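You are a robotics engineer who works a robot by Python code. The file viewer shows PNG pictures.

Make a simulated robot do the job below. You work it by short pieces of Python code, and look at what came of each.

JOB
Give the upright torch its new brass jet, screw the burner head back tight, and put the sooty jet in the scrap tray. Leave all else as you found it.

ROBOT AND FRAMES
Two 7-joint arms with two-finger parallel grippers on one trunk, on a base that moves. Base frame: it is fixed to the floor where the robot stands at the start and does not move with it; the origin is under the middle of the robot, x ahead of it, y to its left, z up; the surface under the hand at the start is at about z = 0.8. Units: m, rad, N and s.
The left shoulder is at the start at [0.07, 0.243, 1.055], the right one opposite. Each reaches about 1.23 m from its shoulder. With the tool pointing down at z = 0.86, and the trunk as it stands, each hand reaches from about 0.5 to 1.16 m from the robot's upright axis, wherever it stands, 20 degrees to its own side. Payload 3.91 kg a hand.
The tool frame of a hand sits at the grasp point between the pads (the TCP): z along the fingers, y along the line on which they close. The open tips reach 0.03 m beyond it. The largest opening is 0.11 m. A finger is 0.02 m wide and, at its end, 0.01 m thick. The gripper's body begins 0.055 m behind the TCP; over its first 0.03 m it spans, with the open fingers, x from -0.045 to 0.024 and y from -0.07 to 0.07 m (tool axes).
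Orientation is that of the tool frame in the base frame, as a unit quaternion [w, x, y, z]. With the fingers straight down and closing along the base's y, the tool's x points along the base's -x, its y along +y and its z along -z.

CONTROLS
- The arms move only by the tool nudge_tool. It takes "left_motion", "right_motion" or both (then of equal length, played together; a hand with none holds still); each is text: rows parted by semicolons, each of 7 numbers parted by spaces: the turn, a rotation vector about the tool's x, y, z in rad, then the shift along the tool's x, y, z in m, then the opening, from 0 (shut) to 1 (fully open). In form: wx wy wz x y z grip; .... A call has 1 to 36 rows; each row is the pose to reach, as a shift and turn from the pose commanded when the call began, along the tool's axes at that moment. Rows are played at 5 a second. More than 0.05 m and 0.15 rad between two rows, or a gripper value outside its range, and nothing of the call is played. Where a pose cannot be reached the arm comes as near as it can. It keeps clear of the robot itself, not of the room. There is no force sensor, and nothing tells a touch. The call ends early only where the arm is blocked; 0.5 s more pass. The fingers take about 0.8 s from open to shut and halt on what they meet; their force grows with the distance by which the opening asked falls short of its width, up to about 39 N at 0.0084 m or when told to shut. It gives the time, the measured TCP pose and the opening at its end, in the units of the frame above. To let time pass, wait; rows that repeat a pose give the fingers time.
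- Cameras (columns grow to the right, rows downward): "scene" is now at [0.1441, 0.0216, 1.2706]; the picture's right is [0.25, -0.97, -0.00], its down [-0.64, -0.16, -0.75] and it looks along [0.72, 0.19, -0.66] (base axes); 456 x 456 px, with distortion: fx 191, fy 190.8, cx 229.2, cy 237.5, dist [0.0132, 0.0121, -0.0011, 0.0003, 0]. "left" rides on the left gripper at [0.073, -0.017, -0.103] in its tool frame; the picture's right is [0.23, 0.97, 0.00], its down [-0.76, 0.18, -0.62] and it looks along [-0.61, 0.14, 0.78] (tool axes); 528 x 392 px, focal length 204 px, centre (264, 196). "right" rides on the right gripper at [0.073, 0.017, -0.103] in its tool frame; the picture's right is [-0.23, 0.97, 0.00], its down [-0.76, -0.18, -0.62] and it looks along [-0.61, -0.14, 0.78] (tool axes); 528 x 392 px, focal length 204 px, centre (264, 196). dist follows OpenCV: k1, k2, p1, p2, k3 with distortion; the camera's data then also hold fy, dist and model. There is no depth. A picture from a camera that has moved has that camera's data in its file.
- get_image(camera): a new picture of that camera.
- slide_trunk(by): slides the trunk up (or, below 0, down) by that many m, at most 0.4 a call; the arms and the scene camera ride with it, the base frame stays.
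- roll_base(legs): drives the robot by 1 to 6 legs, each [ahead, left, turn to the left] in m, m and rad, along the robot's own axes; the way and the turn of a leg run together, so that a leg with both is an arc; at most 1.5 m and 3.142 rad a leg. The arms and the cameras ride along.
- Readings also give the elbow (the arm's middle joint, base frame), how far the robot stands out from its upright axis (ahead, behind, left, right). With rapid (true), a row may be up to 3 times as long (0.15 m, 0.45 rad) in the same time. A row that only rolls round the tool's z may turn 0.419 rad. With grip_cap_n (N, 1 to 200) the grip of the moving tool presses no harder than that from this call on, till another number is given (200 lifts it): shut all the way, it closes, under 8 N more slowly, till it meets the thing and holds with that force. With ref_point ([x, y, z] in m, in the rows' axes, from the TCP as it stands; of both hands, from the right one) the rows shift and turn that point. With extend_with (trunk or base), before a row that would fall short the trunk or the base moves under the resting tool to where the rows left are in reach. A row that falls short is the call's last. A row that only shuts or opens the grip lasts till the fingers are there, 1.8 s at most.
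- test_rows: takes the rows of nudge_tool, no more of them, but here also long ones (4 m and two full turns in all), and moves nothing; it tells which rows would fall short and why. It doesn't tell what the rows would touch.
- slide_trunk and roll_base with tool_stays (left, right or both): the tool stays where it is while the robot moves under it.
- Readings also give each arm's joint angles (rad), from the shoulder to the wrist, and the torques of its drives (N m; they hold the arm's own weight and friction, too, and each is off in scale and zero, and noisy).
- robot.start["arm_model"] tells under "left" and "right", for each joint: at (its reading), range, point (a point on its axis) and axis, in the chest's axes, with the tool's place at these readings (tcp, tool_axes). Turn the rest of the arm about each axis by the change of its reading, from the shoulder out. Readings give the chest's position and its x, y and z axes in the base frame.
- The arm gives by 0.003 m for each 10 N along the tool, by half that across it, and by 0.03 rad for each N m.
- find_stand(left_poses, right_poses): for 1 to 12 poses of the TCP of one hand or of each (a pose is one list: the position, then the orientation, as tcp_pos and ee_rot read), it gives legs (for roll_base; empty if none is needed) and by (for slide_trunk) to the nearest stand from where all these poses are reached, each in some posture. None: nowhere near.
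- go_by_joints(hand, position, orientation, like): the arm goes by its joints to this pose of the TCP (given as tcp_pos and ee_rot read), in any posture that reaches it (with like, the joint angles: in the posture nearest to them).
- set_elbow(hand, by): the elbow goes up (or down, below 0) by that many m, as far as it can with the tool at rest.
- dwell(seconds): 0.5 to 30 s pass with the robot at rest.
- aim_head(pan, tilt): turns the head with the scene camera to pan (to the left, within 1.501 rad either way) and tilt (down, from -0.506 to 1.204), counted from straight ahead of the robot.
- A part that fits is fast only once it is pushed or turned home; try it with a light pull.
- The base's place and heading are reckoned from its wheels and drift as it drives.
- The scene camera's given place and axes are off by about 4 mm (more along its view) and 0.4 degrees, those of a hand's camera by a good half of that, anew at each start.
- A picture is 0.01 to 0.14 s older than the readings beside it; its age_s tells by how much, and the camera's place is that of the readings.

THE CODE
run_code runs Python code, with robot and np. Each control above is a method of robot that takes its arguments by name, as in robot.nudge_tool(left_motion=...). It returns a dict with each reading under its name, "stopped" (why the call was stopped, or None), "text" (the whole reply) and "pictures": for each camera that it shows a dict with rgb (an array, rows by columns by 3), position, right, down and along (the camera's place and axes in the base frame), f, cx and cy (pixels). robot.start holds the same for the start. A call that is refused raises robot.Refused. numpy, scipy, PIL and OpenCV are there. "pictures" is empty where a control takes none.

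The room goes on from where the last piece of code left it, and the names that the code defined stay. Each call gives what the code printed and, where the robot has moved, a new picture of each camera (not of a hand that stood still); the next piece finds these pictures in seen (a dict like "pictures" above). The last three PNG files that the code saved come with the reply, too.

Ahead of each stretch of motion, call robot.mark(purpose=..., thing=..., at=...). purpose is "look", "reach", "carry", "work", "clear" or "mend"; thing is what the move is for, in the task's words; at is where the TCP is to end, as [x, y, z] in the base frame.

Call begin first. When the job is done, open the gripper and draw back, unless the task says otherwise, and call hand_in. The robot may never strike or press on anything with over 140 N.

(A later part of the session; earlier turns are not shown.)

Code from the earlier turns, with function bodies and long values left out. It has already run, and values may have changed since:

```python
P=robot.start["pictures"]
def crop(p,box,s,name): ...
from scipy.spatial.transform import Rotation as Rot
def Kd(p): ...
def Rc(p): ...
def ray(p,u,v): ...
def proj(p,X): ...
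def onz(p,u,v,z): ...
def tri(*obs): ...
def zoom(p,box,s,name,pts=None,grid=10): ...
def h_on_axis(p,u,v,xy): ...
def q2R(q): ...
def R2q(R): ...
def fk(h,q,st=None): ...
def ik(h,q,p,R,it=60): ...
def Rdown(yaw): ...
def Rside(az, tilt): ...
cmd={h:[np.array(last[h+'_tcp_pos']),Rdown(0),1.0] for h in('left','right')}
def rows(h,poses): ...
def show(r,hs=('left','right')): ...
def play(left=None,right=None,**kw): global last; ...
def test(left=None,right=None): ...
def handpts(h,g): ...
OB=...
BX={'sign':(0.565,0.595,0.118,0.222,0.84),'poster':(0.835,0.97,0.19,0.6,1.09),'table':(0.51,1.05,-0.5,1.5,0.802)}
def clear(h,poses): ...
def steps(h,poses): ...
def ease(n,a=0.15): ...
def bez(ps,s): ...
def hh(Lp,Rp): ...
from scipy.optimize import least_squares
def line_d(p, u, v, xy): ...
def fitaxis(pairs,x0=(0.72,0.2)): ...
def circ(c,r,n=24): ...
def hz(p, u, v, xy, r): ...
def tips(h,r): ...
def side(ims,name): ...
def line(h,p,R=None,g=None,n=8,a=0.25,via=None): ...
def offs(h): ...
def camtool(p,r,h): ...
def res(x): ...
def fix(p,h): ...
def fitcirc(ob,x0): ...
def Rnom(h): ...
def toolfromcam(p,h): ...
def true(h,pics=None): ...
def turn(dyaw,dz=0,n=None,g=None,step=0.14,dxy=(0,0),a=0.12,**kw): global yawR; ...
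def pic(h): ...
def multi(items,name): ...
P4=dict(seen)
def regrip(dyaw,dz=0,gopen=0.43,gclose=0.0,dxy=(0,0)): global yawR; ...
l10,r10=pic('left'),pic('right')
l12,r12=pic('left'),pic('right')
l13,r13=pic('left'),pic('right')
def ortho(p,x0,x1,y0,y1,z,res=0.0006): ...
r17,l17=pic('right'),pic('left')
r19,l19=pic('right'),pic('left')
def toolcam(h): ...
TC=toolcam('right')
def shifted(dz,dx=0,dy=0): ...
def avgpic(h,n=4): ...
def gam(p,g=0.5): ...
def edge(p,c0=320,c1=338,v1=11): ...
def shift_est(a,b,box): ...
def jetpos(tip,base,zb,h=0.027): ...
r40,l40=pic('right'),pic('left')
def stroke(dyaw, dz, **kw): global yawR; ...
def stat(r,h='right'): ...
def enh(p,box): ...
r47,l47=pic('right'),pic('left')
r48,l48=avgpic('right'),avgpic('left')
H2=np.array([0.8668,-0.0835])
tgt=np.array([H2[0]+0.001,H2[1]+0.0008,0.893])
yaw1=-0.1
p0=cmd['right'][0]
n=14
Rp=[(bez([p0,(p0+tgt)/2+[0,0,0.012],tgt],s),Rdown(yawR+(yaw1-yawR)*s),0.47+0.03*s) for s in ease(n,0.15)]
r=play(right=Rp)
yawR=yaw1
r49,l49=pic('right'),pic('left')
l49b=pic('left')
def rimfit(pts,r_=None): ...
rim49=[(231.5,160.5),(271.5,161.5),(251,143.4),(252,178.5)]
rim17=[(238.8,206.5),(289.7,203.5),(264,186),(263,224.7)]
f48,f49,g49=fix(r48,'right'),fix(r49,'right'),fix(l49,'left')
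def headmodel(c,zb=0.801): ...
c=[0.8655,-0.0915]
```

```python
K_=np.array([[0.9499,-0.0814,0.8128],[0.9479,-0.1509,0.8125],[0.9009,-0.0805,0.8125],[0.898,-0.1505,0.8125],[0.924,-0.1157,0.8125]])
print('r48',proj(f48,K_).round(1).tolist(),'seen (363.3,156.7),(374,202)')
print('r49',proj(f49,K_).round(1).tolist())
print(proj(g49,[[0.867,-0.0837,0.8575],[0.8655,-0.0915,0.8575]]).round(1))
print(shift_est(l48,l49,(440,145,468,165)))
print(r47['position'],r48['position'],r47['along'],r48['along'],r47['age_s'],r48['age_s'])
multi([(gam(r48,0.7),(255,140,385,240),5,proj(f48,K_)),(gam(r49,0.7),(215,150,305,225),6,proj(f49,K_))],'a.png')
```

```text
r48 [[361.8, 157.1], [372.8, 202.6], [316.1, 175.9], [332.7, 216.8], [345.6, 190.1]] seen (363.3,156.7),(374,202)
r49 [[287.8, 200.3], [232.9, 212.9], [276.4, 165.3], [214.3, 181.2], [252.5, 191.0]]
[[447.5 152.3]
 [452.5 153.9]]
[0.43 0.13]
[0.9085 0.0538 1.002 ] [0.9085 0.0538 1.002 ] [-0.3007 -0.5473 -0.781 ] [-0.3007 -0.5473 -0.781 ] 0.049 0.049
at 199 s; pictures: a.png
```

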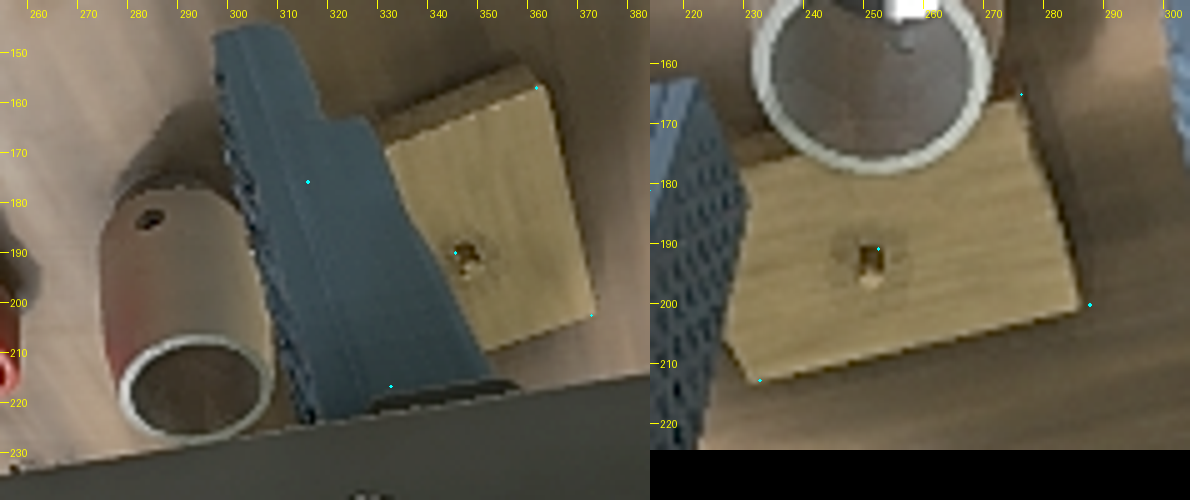

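```python
d=cmd['right'][1].apply([0.0027,-0.0085,0]); p0=cmd['right'][0]
tgt=np.array([p0[0]+d[0],p0[1]+d[1],0.8422]); OB['head']=(0.8655,-0.0915,0.018,0.858)
Rp=line('right',tgt,g=0.46,n=8,a=0.4,via=[p0+d+[0,0,-0.002],p0+d+[0,0,-0.015],tgt+[0,0,0.012]])
print(tgt,clear('right',Rp))
r=play(right=Rp); show(r,['right'])
r50,l50=pic('right'),pic('left'); print(true('right')[0])
multi([(gam(r17,0.6),(225,135,305,230),7),(gam(r50,0.7),(225,135,305,230),7)],'a.png')
```

```text
[ 0.8642649  -0.09088799  0.8422    ] {'lampbase': (0.392, 7), 'lampmid': (0.379, 0), 'lampup': (0.399, 0), 'lamptop': (0.429, 0), 'rod': (0.178, 7), 'rodbase': (0.147, 7), 'torch': (0.226, 0), 'dish': (0.078, 7), 'star': (0.116, 7), 'head': (0.006, 0), 'oldjet': (0.083, 4), 'sign': (0.254, 7), 'poster': (0.202, 0), 'table': (0.01, 7), 'tray': (0.031, 7), 'block': (0.024, 7)}
clock 201.3 stopped None
right tcp_pos=[0.8625, -0.0915, 0.8439] ee_rot=[0.0, 0.051, 0.999, 0.001] gripper_width=0.051 joint angles=[1.677, 0.539, -1.752, 1.548, -1.484, 1.44, -2.042] joint torques=[51.2, -7.47, 24.13, -2.01, -0.14, -0.19, -0.08] elbow=[0.5499, -0.4875, 1.103]
   err pos mm [-1.8 -0.6  1.7] rot [ 0.002 -0.    -0.002]
[ 0.86308397 -0.09182749  0.84442332]
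at 201 s; pictures: scene, right, a.png
```

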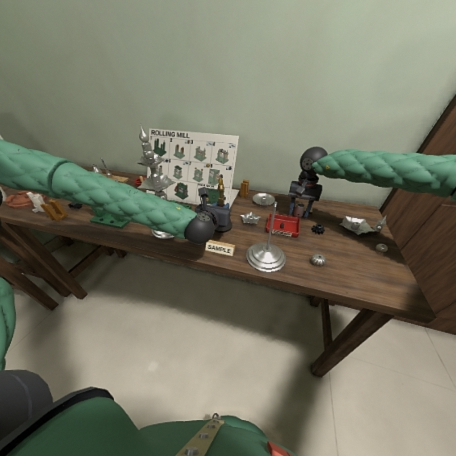

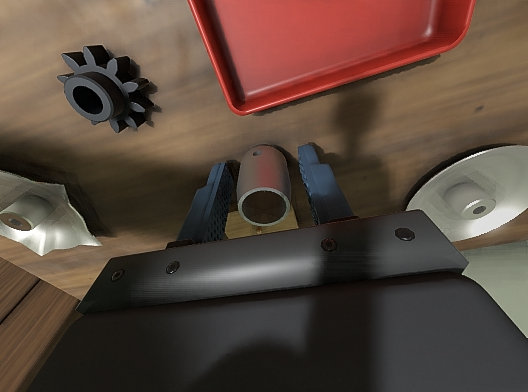

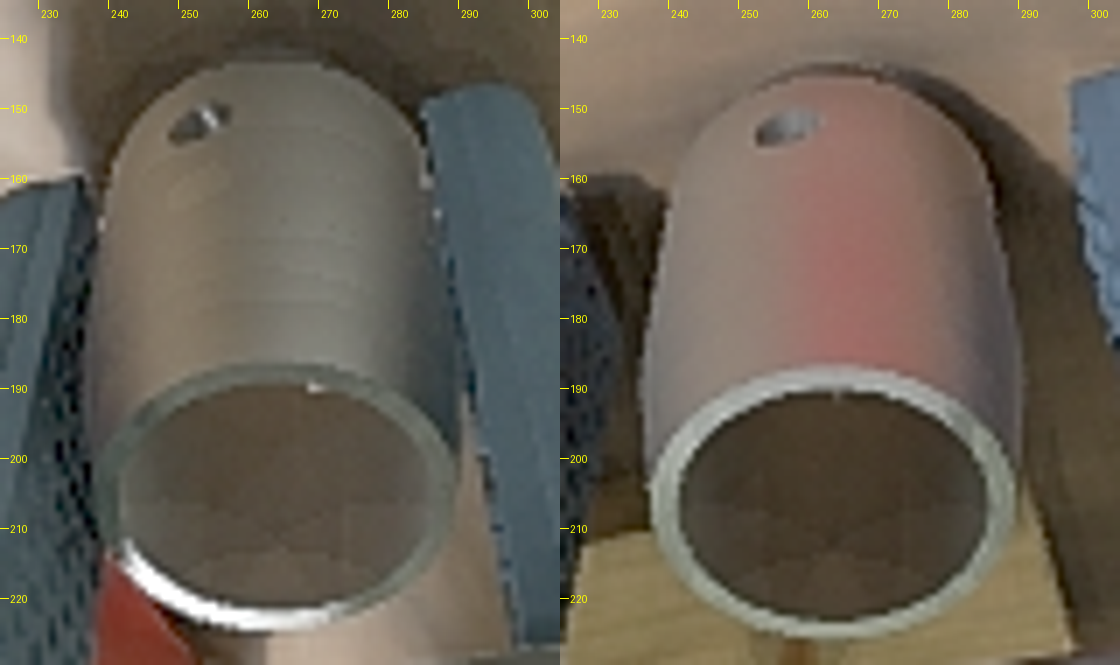

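```python
p0=cmd['right'][0]+cmd['right'][1].apply([-0.0006,0,0]); R0=cmd['right'][1]
r=play(right=[(p0,R0,0.38),(p0,R0,0.0)]); show(r,['right'])
r51=pic('right')
assert 0.032<r['right_gripper_width']<0.037
del OB['head']
robot.mark(purpose='carry',thing='burner head',at=[0.725,0.2,1.06])
tgt=np.array([0.7256,0.2005,1.058]); yaw1=1.05
Rp=[(bez([p0,p0+[0,0,0.10],[0.83,-0.03,1.09],[0.735,0.15,1.11],[tgt[0],tgt[1],1.10],tgt],s),Rdown(yawR+(yaw1-yawR)*np.clip((s-0.1)/0.8,0,1)),0) for s in ease(20,0.35)]
print(steps('right',Rp),clear('right',Rp),[p.round(3) for p,_,_ in Rp[-8:]]); test(right=Rp)
r=play(right=Rp); yawR=yaw1; show(r,['right'])
r52,l52,s52=pic('right'),pic('left'),pic('scene'); print(true('right')[0])
multi([(gam(r12,0.7),(225,105,305,230),6),(gam(r52,0.7),(225,105,305,230),6),(s52,(205,145,240,200),8)],'a.png')
```

```text
clock 202.7 stopped None
right tcp_pos=[0.8624, -0.0918, 0.842] ee_rot=[-0.002, 0.051, 0.999, -0.001] gripper_width=0.0342 joint angles=[1.677, 0.536, -1.752, 1.543, -1.482, 1.445, -2.046] joint torques=[52.1, -8.39, 24.2, -1.56, 0.26, -0.21, -0.07] elbow=[0.5528, -0.4876, 1.1008]
   err pos mm [-2.5 -0.9 -0.2] rot [-0.002  0.004 -0.002]
(np.float64(0.0415), 0.0962) {'lampbase': (0.211, 19), 'lampmid': (0.128, 19), 'lampup': (0.091, 19), 'lamptop': (0.111, 19), 'rod': (0.151, 6), 'rodbase': (0.152, 0), 'torch': (0.022, 19), 'dish': (0.084, 0), 'star': (0.121, 0), 'oldjet': (0.09, 2), 'sign': (0.221, 19), 'poster': (0.035, 19), 'table': (0.018, 0), 'tray': (0.029, 1), 'block': (0.022, 0)} [array([0.746, 0.146, 1.09 ]), array([0.737, 0.168, 1.089]), array([0.731, 0.183, 1.084]), array([0.728, 0.193, 1.078]), array([0.726, 0.198, 1.072]), array([0.726, 0.2  , 1.066]), array([0.726, 0.2  , 1.061]), array([0.726, 0.2  , 1.058])]
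every row is in reach
clock 207.2 stopped None
right tcp_pos=[0.7252, 0.2, 1.0599] ee_rot=[-0.003, -0.501, 0.865, 0.0] gripper_width=0.0342 joint angles=[1.85, 0.147, -1.534, 1.52, -1.304, 1.66, -2.8] joint torques=[47.62, -2.98, 22.39, -4.83, 0.2, -0.31, -0.11] elbow=[0.588, -0.2855, 1.2048]
   err pos mm [-0.4 -0.5  1.9] rot [-0.003  0.005 -0.   ]
[0.72585737 0.19902945 1.06086577]
at 207 s; pictures: scene, right, a.png
```

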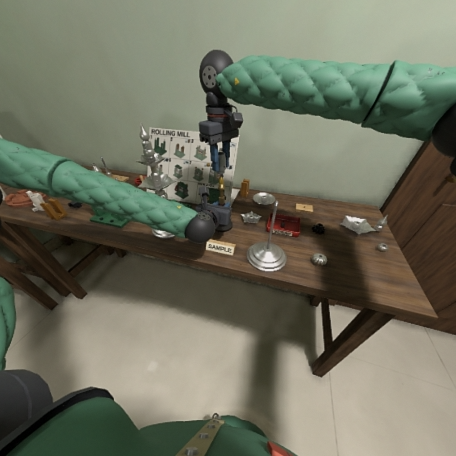

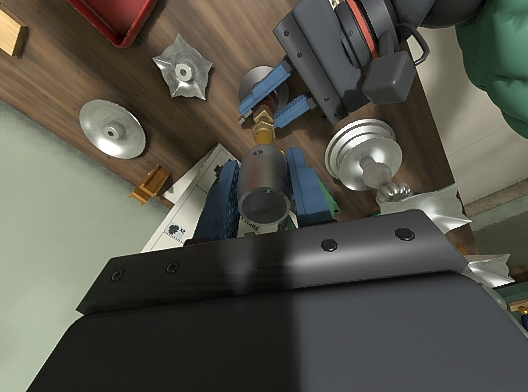

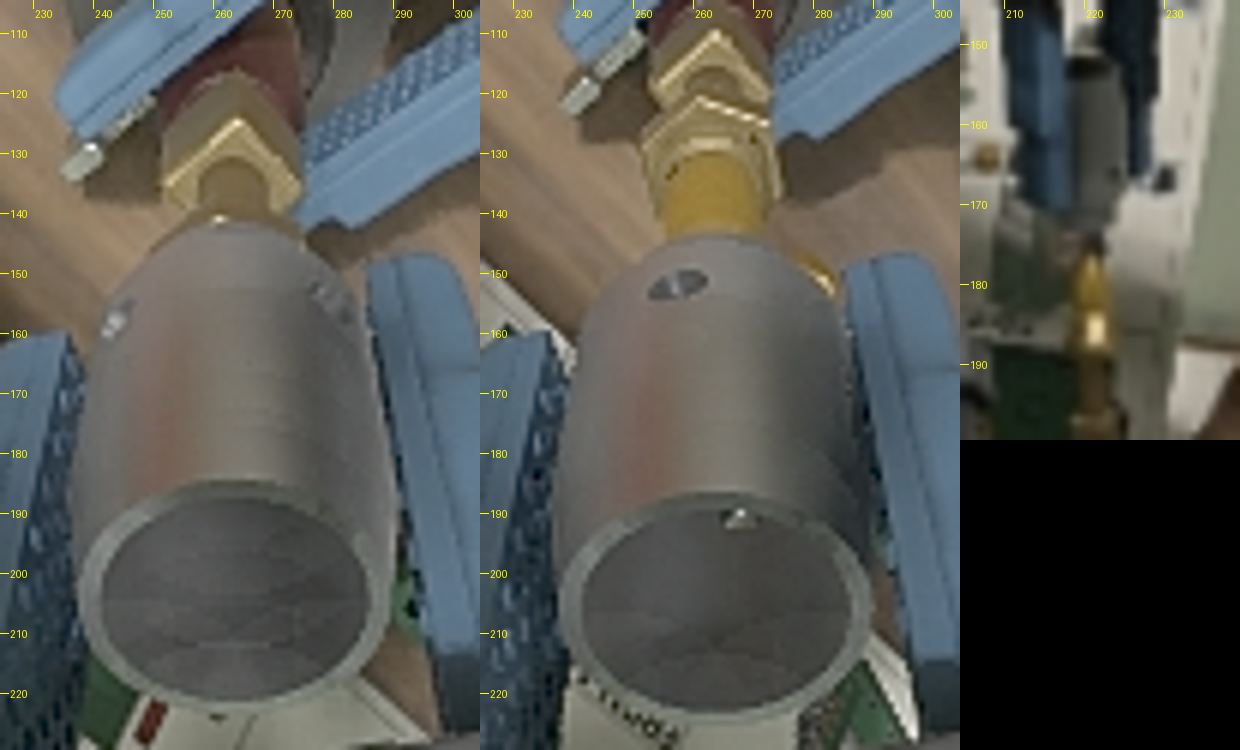

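```python
robot.mark(purpose='carry',thing='burner head',at=[0.725,0.2,1.016])
r=play(right=line('right',np.array([0.7256,0.2005,1.0135]),n=11,a=0.6)); show(r,['right'])
r53,l53=pic('right'),pic('left'); print(true('right')[0])
multi([(l13,(260,0,370,90),5.5),(l53,(260,0,370,90),5.5)],'a.png')
```

```text
clock 209.5 stopped None
right tcp_pos=[0.7237, 0.1983, 1.0162] ee_rot=[-0.001, -0.5, 0.866, -0.001] gripper_width=0.0342 joint angles=[1.815, 0.154, -1.571, 1.553, -1.337, 1.613, -2.786] joint torques=[47.95, -5.94, 21.63, -2.98, -0.18, -1.18, 0.06] elbow=[0.5953, -0.2884, 1.1891]
   err pos mm [-1.9 -2.2  2.7] rot [-0.003  0.001 -0.003]
[0.72477302 0.1986857  1.01630128]
at 210 s; pictures: scene, right, a.png
```

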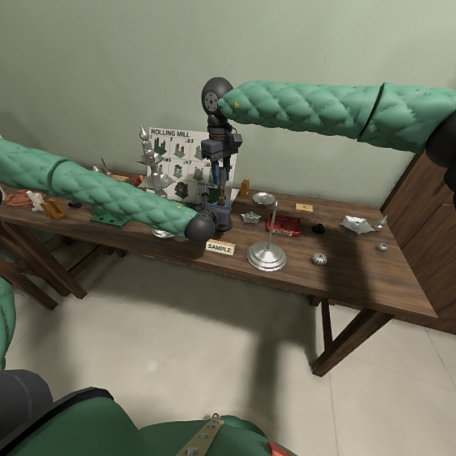

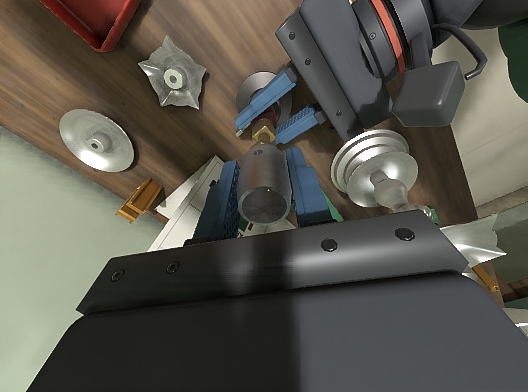

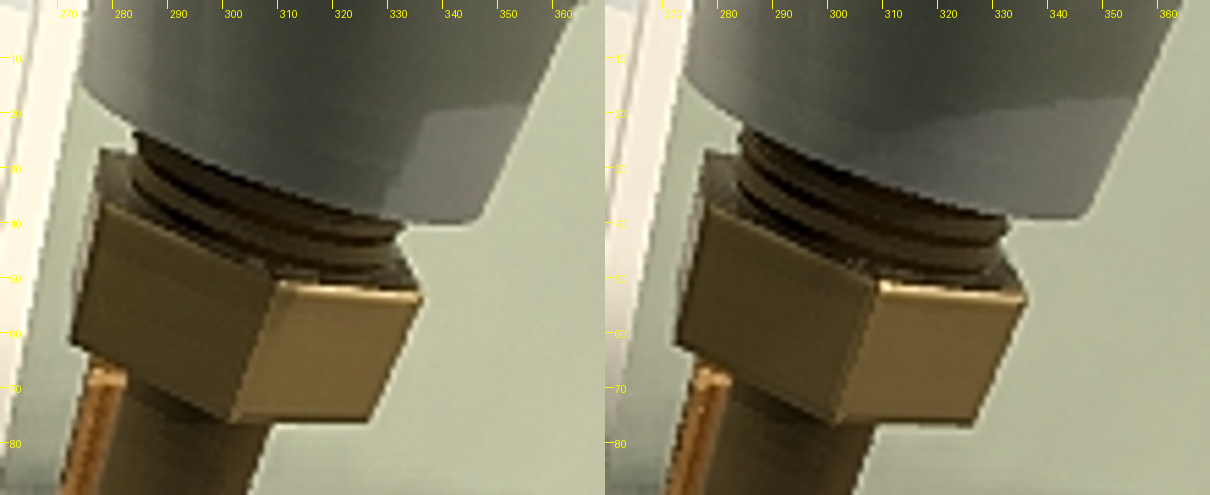

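```python
robot.mark(purpose='work',thing='burner head (screw on)',at=[0.725,0.2,1.013])
p0=cmd['right'][0]; n=34
ps=[(p0+[0,0,-0.0009*min(1,(i+1)/3)-0.0014*s],Rdown(yawR-5.8*s),0) for i,s in enumerate(ease(n,0.1))]
r=play(right=ps); yawR-=5.8; show(r,['right'])
r54,l54=pic('right'),pic('left')
multi([(l10,(260,0,370,90),5.5),(l54,(260,0,370,90),5.5)],'a.png')
```

```text
clock 216.6 stopped None
right tcp_pos=[0.7244, 0.1992, 1.0143] ee_rot=[-0.001, -0.693, 0.721, -0.001] gripper_width=0.0342 joint angles=[2.346, -0.042, -2.257, 1.552, -0.653, 1.087, 2.674] joint torques=[38.41, -0.44, 14.42, -11.14, 0.47, -1.41, -0.17] elbow=[0.4721, -0.1929, 1.4138]
   err pos mm [-1.2 -1.3  3.1] rot [-0.003  0.    -0.002]
at 217 s; pictures: scene, right, a.png
```

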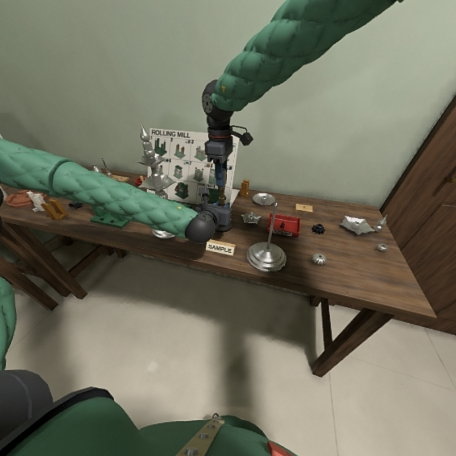

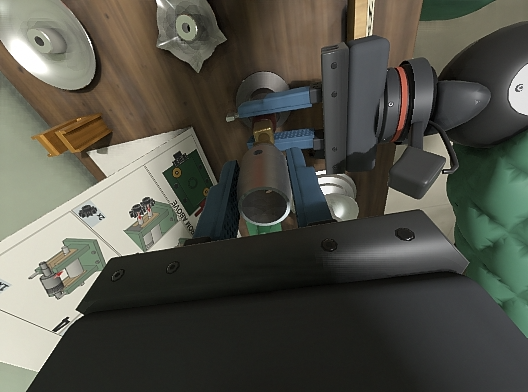

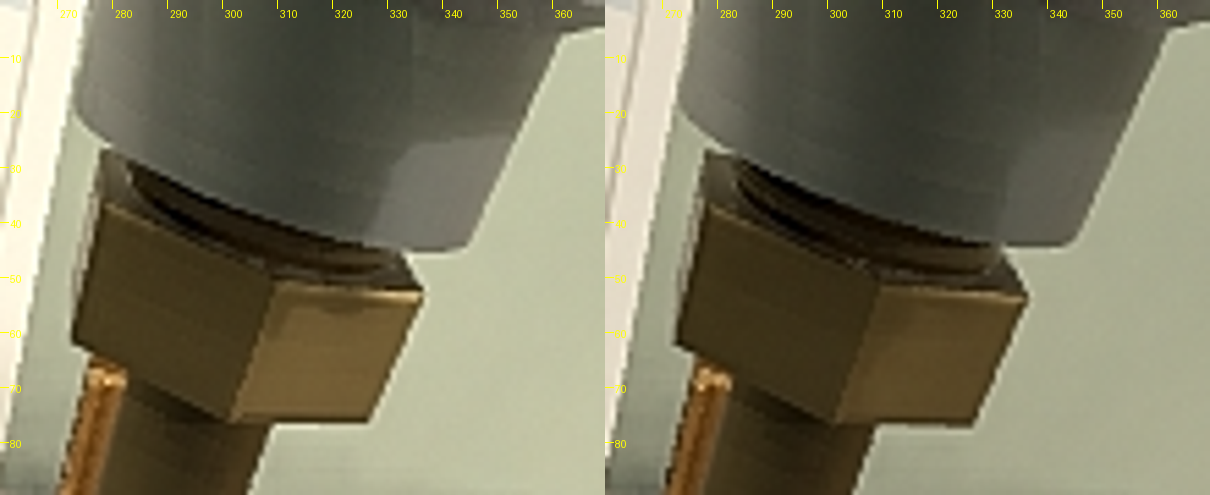

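```python
r=regrip(5.8,dz=0.0009); print(stat(r))
r=stroke(-5.8,-0.0017); print(stat(r))
l55=pic('left')
r=regrip(5.8,dz=0.0005); print(stat(r))
r=stroke(-5.8,-0.0017); print(stat(r)); show(r)
r56,l56=pic('right'),pic('left')
multi([(l55,(260,0,370,90),5.5),(l56,(260,0,370,90),5.5)],'a.png')
```

```text
{'yaw': 1.05, 'lag': np.float64(0.0017), 't7': 0.02, 'z': 1.014, 'j7': -2.787, 'stopped': None}
{'yaw': -4.75, 'lag': np.float64(-0.002), 't7': 0.21, 'z': 1.0128, 'j7': 2.688, 'stopped': None}
{'yaw': 1.05, 'lag': np.float64(0.0017), 't7': 0.14, 'z': 1.0129, 'j7': -2.786, 'stopped': None}
{'yaw': -4.75, 'lag': np.float64(-0.002), 't7': -0.1, 'z': 1.0101, 'j7': 2.702, 'stopped': None}
clock 241.3 stopped None
left tcp_pos=[0.7174, 0.2014, 0.8944] ee_rot=[0.017, 0.781, -0.021, 0.624] gripper_width=0.0271 joint angles=[1.869, 0.92, -2.183, 2.356, -0.016, -1.295, -1.227] joint torques=[48.41, -7.09, 16.91, -0.76, -0.25, -2.34, -0.12] elbow=[0.4104, 0.655, 1.1373]
   err pos mm [-0.3 -0.8  1.1] rot [-0.     0.003 -0.004]
right tcp_pos=[0.7232, 0.2003, 1.0101] ee_rot=[0.0, -0.693, 0.721, 0.0] gripper_width=0.0344 joint angles=[2.321, -0.023, -2.225, 1.555, -0.698, 1.101, 2.702] joint torques=[43.32, 5.37, 13.88, -11.9, 0.09, 0.07, -0.1] elbow=[0.4785, -0.2031, 1.4031]
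   err pos mm [-2.4 -0.2  0.9] rot [ 0.    -0.    -0.002]
at 241 s; pictures: scene, right, a.png
```

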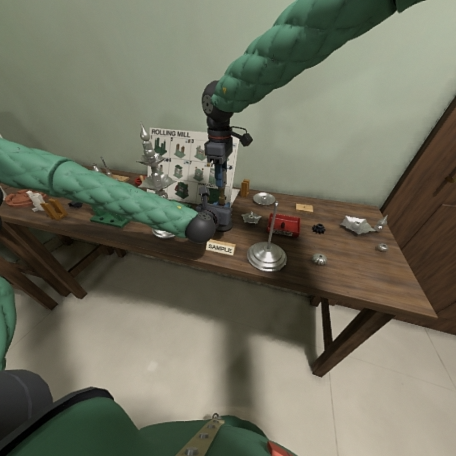

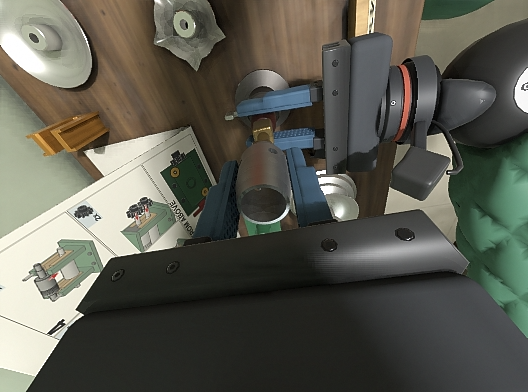

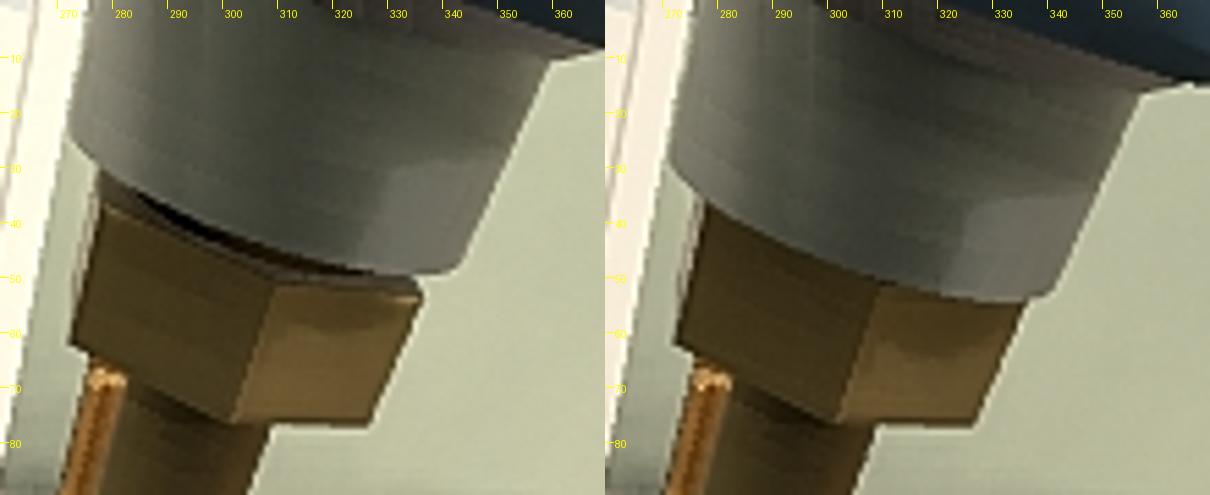

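```python
r=regrip(2.8,dz=0.0008); print(stat(r))
HS=[(pic('left'),pic('right'))]
for d,n in((-1.3,10),(-0.3,4)):
    r=turn(d,d*0.0003,n=n); print(stat(r)); HS.append((pic('left'),pic('right')))
multi([(gam(rr,0.7),(230,120,300,230),5.5) for _,rr in HS],'a.png')
multi([(l,(250,0,370,150),3.3) for l,_ in HS],'b.png')
```

```text
{'yaw': -1.95, 'lag': np.float64(0.0049), 't7': -0.17, 'z': 1.0121, 'j7': 0.145, 'stopped': None}
{'yaw': -3.25, 'lag': np.float64(0.0084), 't7': 0.14, 'z': 1.0128, 'j7': 1.361, 'stopped': None}
{'yaw': -3.55, 'lag': np.float64(0.0301), 't7': 0.38, 'z': 1.012, 'j7': 1.62, 'stopped': None}
at 248 s; pictures: scene, right, a.png, b.png
```

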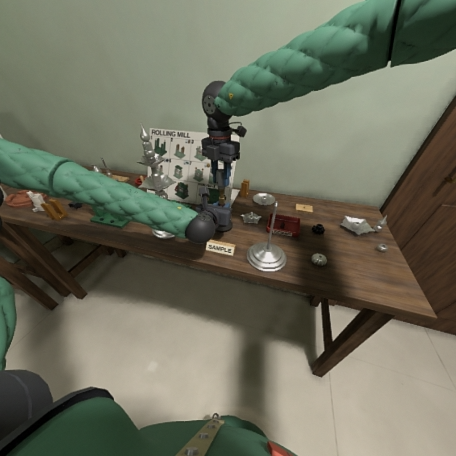

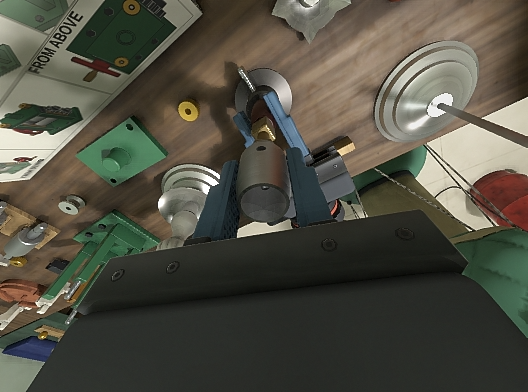

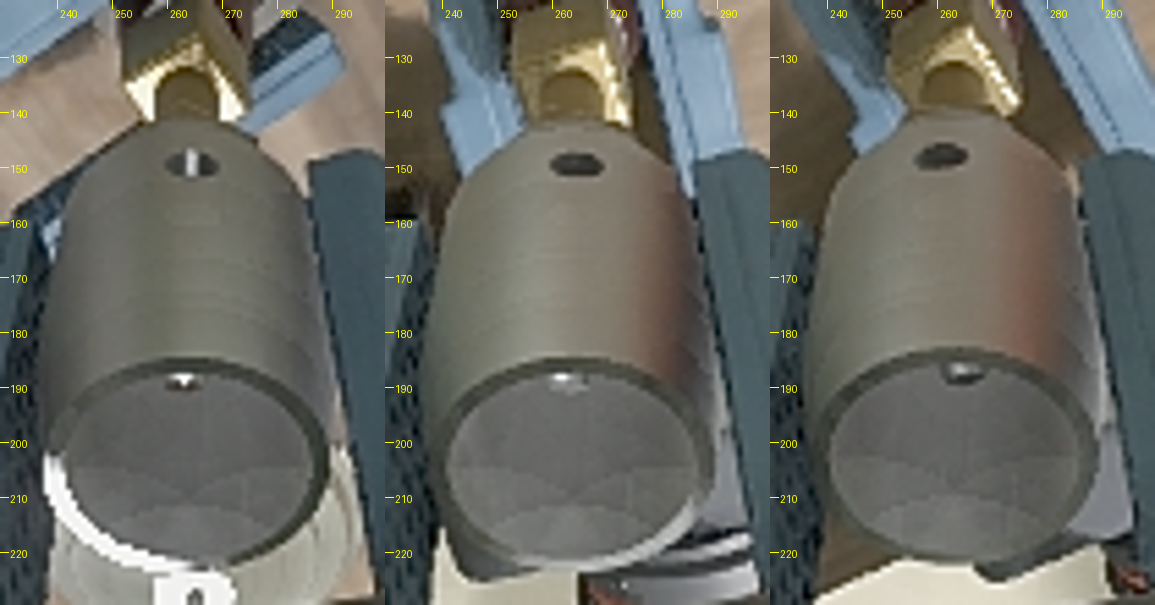

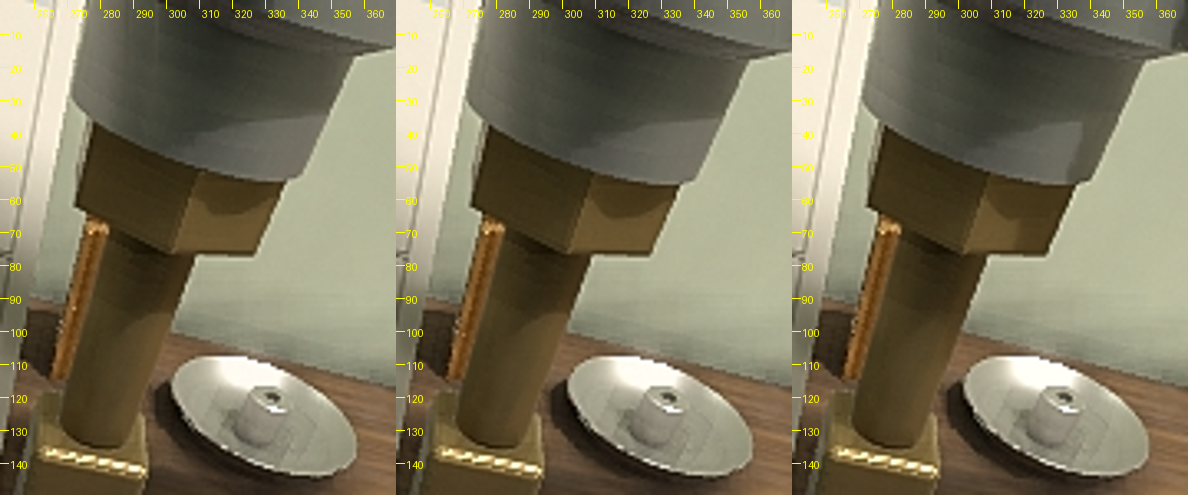

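```python
r=turn(-0.2,0,n=3); print(stat(r)); HS.append((pic('left'),pic('right'))); show(r)
def holeang(p,guess):
    a=p['rgb'].astype(float).sum(2); u,v=guess; sub=a[v-5:v+6,u-9:u+10]; m=np.clip(np.median(sub)*0.75-sub,0,None)
    vv,uu=np.mgrid[v-5:v+6,u-9:u+10]; U,V=(m*uu).sum()/m.sum(),(m*vv).sum()/m.sum()
    o,d=ray(TC,U,V); A=d[:2]@d[:2]; b=2*d[:2]@o[:2]; c=o[:2]@o[:2]-0.0172**2; X=o+d*(-b-np.sqrt(b*b-4*A*c))/(2*A)
    return round(U,1),round(V,1),round(np.arctan2(X[1],X[0]),3)
print(holeang(HS[1][1],(264,149)),holeang(HS[2][1],(261,148)),holeang(HS[3][1],(256,149)))
multi([(gam(rr,0.7),(230,120,300,230),5.5) for _,rr in HS[1:]],'a.png')
multi([(l,(250,0,370,150),4) for l in(P4['left'],HS[3][0])],'b.png')
```

```text
{'yaw': -3.75, 'lag': np.float64(0.0073), 't7': 0.22, 'z': 1.0119, 'j7': 1.822, 'stopped': None}
clock 249.3 stopped None
left tcp_pos=[0.7174, 0.2014, 0.8944] ee_rot=[0.017, 0.781, -0.021, 0.624] gripper_width=0.0271 joint angles=[1.866, 0.92, -2.185, 2.356, -0.019, -1.295, -1.225] joint torques=[48.68, -7.55, 16.85, -0.55, -0.38, -2.29, -0.04] elbow=[0.4105, 0.6547, 1.1393]
   err pos mm [-0.3 -0.8  1.1] rot [-0.     0.003 -0.004]
right tcp_pos=[0.7246, 0.1999, 1.0119] ee_rot=[0.0, 0.955, -0.296, 0.0] gripper_width=0.0346 joint angles=[2.187, 0.063, -2.047, 1.555, -0.913, 1.225, 1.822] joint torques=[43.5, -0.19, 16.37, -10.52, -0.44, -0.38, 0.22] elbow=[0.5206, -0.2448, 1.3523]
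   err pos mm [-1.  -0.6  2.4] rot [0.    0.    0.007]
(np.float64(264.6), np.float64(149.6), np.float64(0.287)) (np.float64(260.9), np.float64(148.0), np.float64(0.146)) (np.float64(253.9), np.float64(148.9), np.float64(-0.138))
at 249 s; pictures: scene, right, a.png, b.png
```

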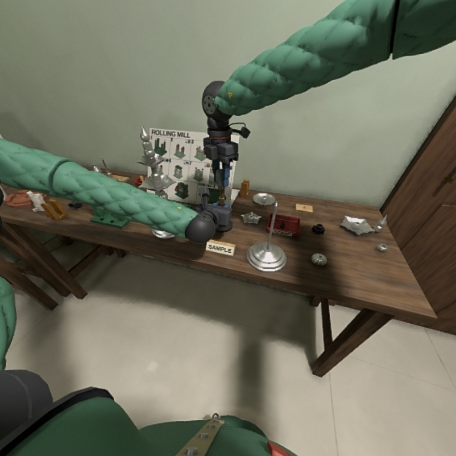

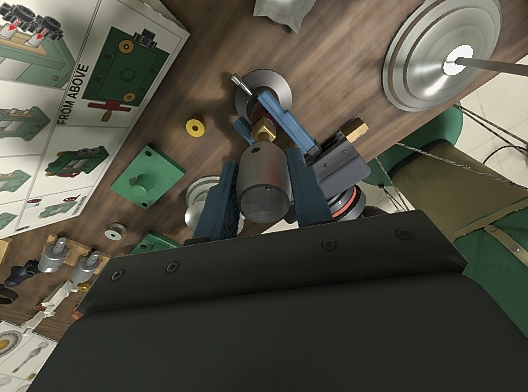

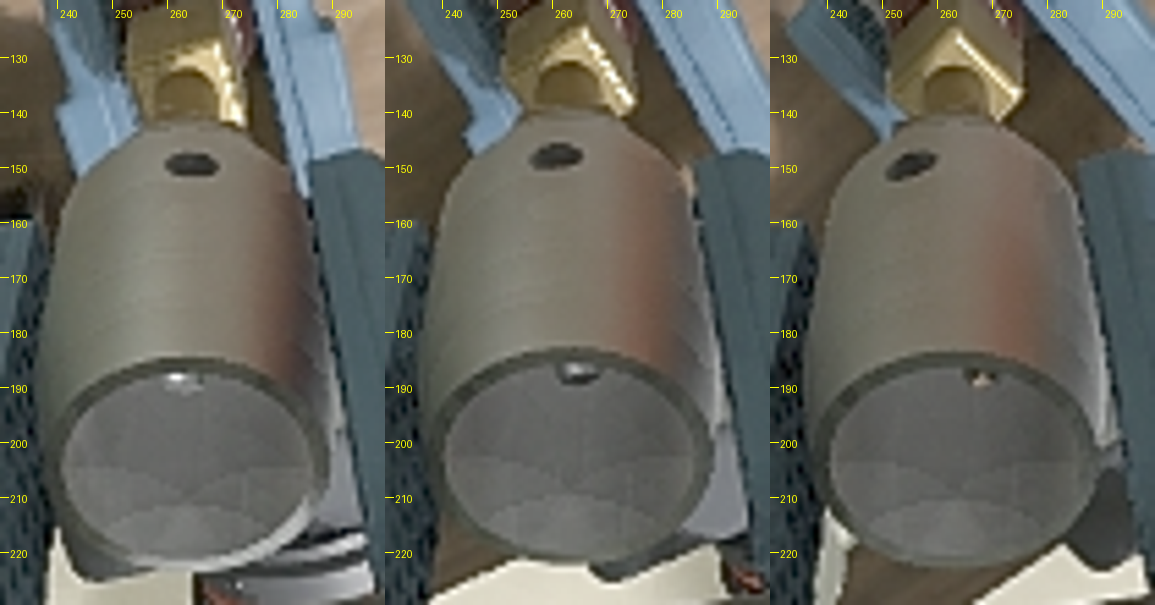

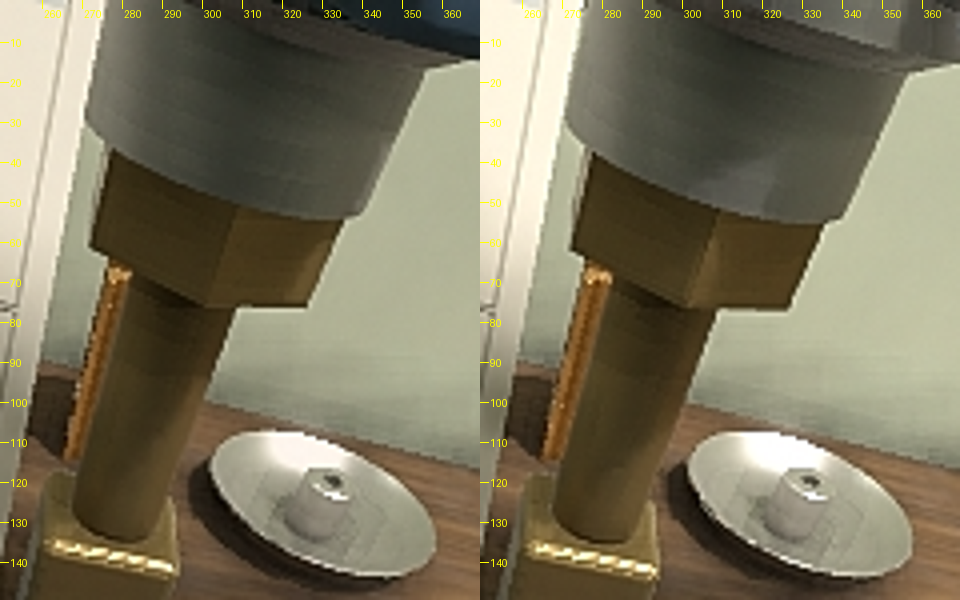

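```python
OB['torch']=(0.7248,0.2,0.018,1.027)
pl,Rl,_=cmd['left']; pr,Rr0,_=cmd['right']
n=16; ss=ease(n,0.35)
tl=np.array([0.585,0.215,1.07]); Rl1=Rside(-0.05,0.95); wl=(Rl1*Rl.inv()).as_rotvec()
Lp=[(pl,Rl,0.6)]+[(bez([pl,pl-0.06*Rl.apply([0,0,1]),[0.655,0.205,0.94],[0.625,0.21,1.01],tl],s),Rot.from_rotvec(wl*np.clip((s-0.15)/0.85,0,1))*Rl,min(1,0.6+s)) for s in ss]
tr=np.array([0.76,-0.02,1.16])
Rp=[(pr,Rr0,0.55)]+[(bez([pr,pr+[0,0,0.09],pr+[0,-0.01,0.13],[0.74,0.1,1.16],tr],s),Rr0,min(1,0.55+0.6*max(0,s-0.2))) for s in ss]
print(steps('left',Lp),clear('left',Lp)); print(steps('right',Rp),clear('right',Rp)); print(hh(Lp,Rp)); test(left=Lp,right=Rp)
```

```text
(np.float64(0.022), 0.0718) {'lampbase': (0.057, 1), 'lampmid': (0.052, 9), 'lampup': (0.072, 9), 'lamptop': (0.102, 9), 'rod': (0.116, 7), 'rodbase': (0.064, 1), 'torch': (0.013, 0), 'dish': (0.175, 0), 'star': (0.05, 0), 'oldjet': (0.187, 0), 'sign': (0.034, 2), 'poster': (0.084, 0), 'table': (0.059, 0), 'tray': (0.13, 0), 'block': (0.29, 0)}
(np.float64(0.0312), 0) {'lampbase': (0.164, 0), 'lampmid': (0.093, 0), 'lampup': (0.087, 0), 'lamptop': (0.117, 0), 'rod': (0.152, 11), 'rodbase': (0.181, 0), 'torch': (0.013, 1), 'dish': (0.242, 0), 'star': (0.153, 0), 'oldjet': (0.242, 0), 'sign': (0.171, 0), 'poster': (0.047, 0), 'table': (0.178, 0), 'tray': (0.202, 0), 'block': (0.346, 16)}
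[0.051, 0.055, 0.062, 0.071, 0.081, 0.086, 0.092, 0.099, 0.109, 0.124, 0.129, 0.14, 0.155, 0.172, 0.187, 0.201, 0.209]
every row is in reach
at 249 s; pictures: scene
```

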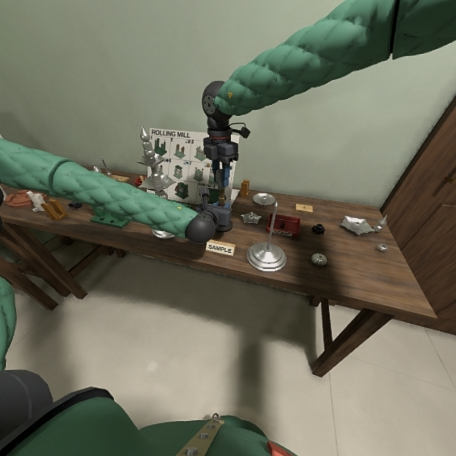

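```python
robot.mark(purpose='clear',thing='upright torch',at=tr.tolist())
r=play(left=Lp,right=Rp); show(r)
sF,lF,rF=pic('scene'),pic('left'),pic('right')
multi([(P['scene'],(130,110,400,290),2.6),(sF,(130,110,400,290),2.6)],'a.png')
multi([(lF,(180,0,400,200),5)],'b.png')
multi([(gam(rF,0.7),(100,0,428,200),3.5)],'c.png')
```

```text
clock 253.5 stopped None
left tcp_pos=[0.5847, 0.2126, 1.0714] ee_rot=[0.009, 0.952, -0.025, 0.306] gripper_width=0.1099 joint angles=[2.389, 1.023, -2.014, 2.433, 1.426, -1.283, -1.778] joint torques=[35.27, -24.65, 15.36, -11.74, -0.56, -0.03, -0.22] elbow=[0.2954, 0.6861, 1.2705]
   err pos mm [-0.3 -2.4  1.4] rot [-0.002 -0.001 -0.003]
right tcp_pos=[0.7588, -0.0227, 1.1628] ee_rot=[-0.001, 0.954, -0.299, -0.002] gripper_width=0.1094 joint angles=[2.335, 0.405, -2.058, 1.613, -0.881, 1.442, 1.595] joint torques=[42.38, -10.52, 18.32, -11.79, 0.2, -0.18, 0.01] elbow=[0.4495, -0.4226, 1.3967]
   err pos mm [-1.2 -2.7  2.8] rot [0.003 0.003 0.001]
at 254 s; pictures: scene, right, left, a.png, b.png, c.png
```

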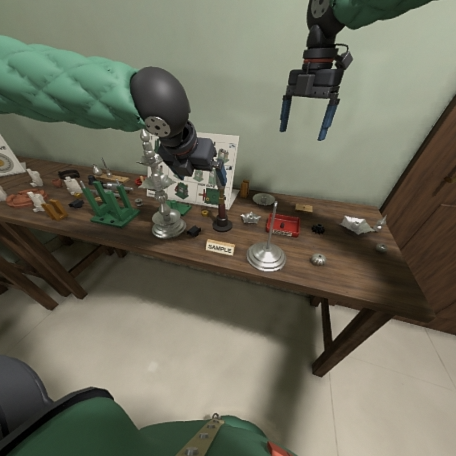

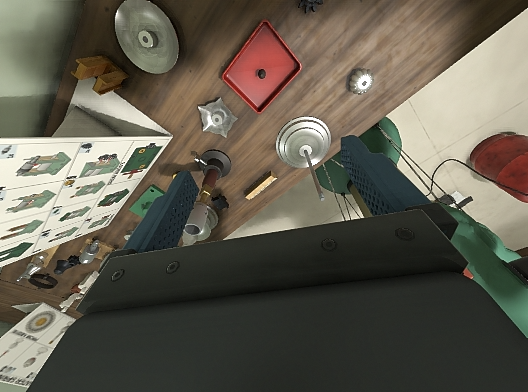

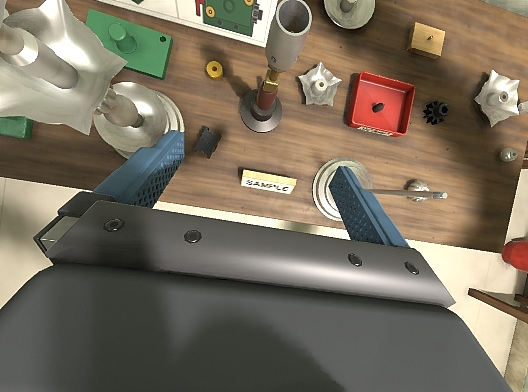

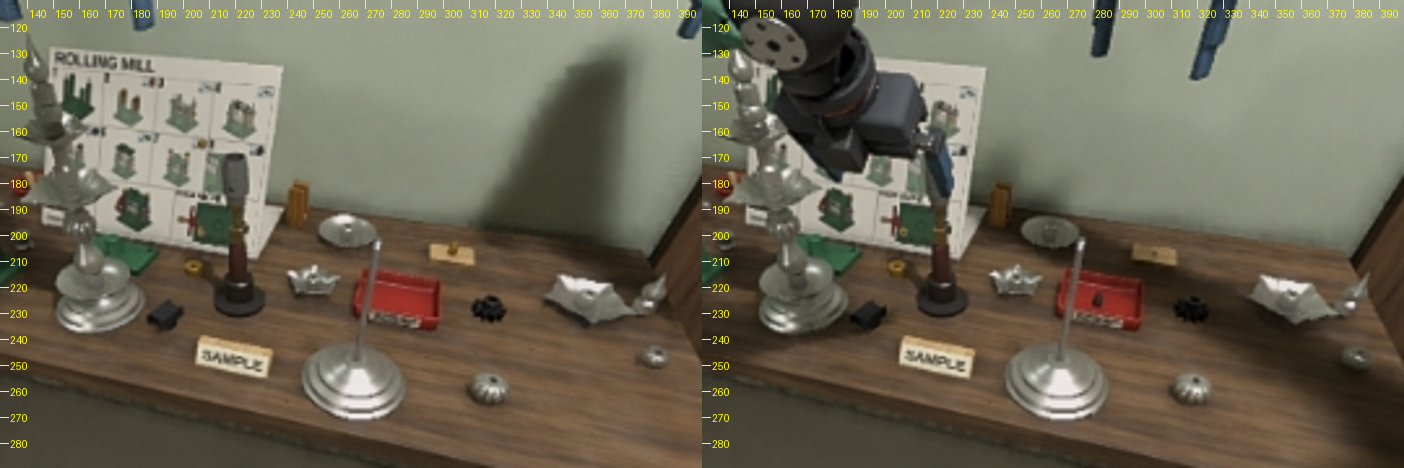

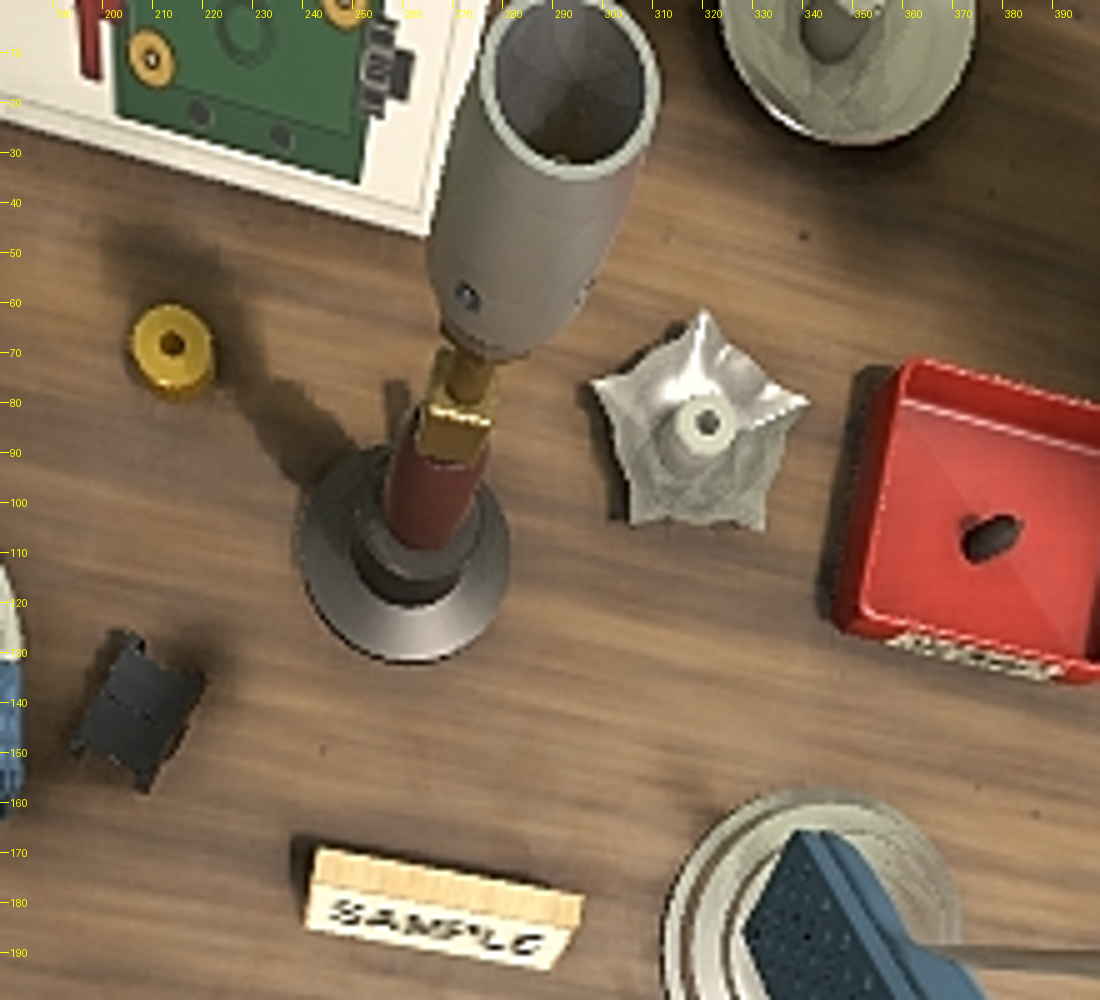

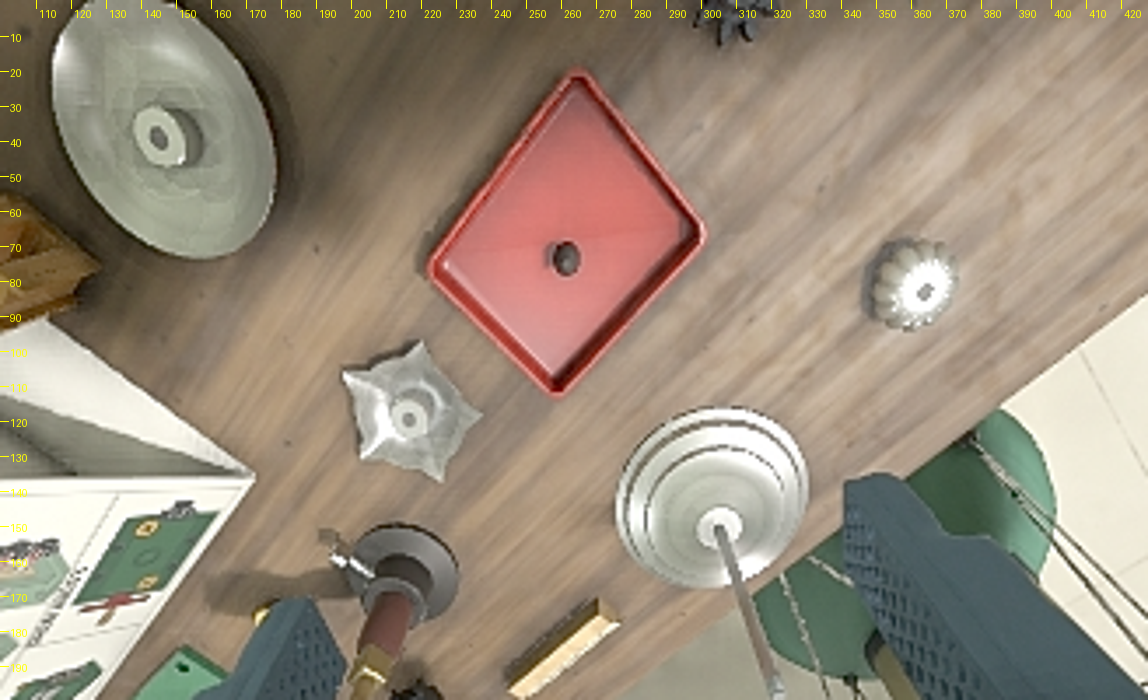

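Request:
hand_in()

```text
Handed in.
```

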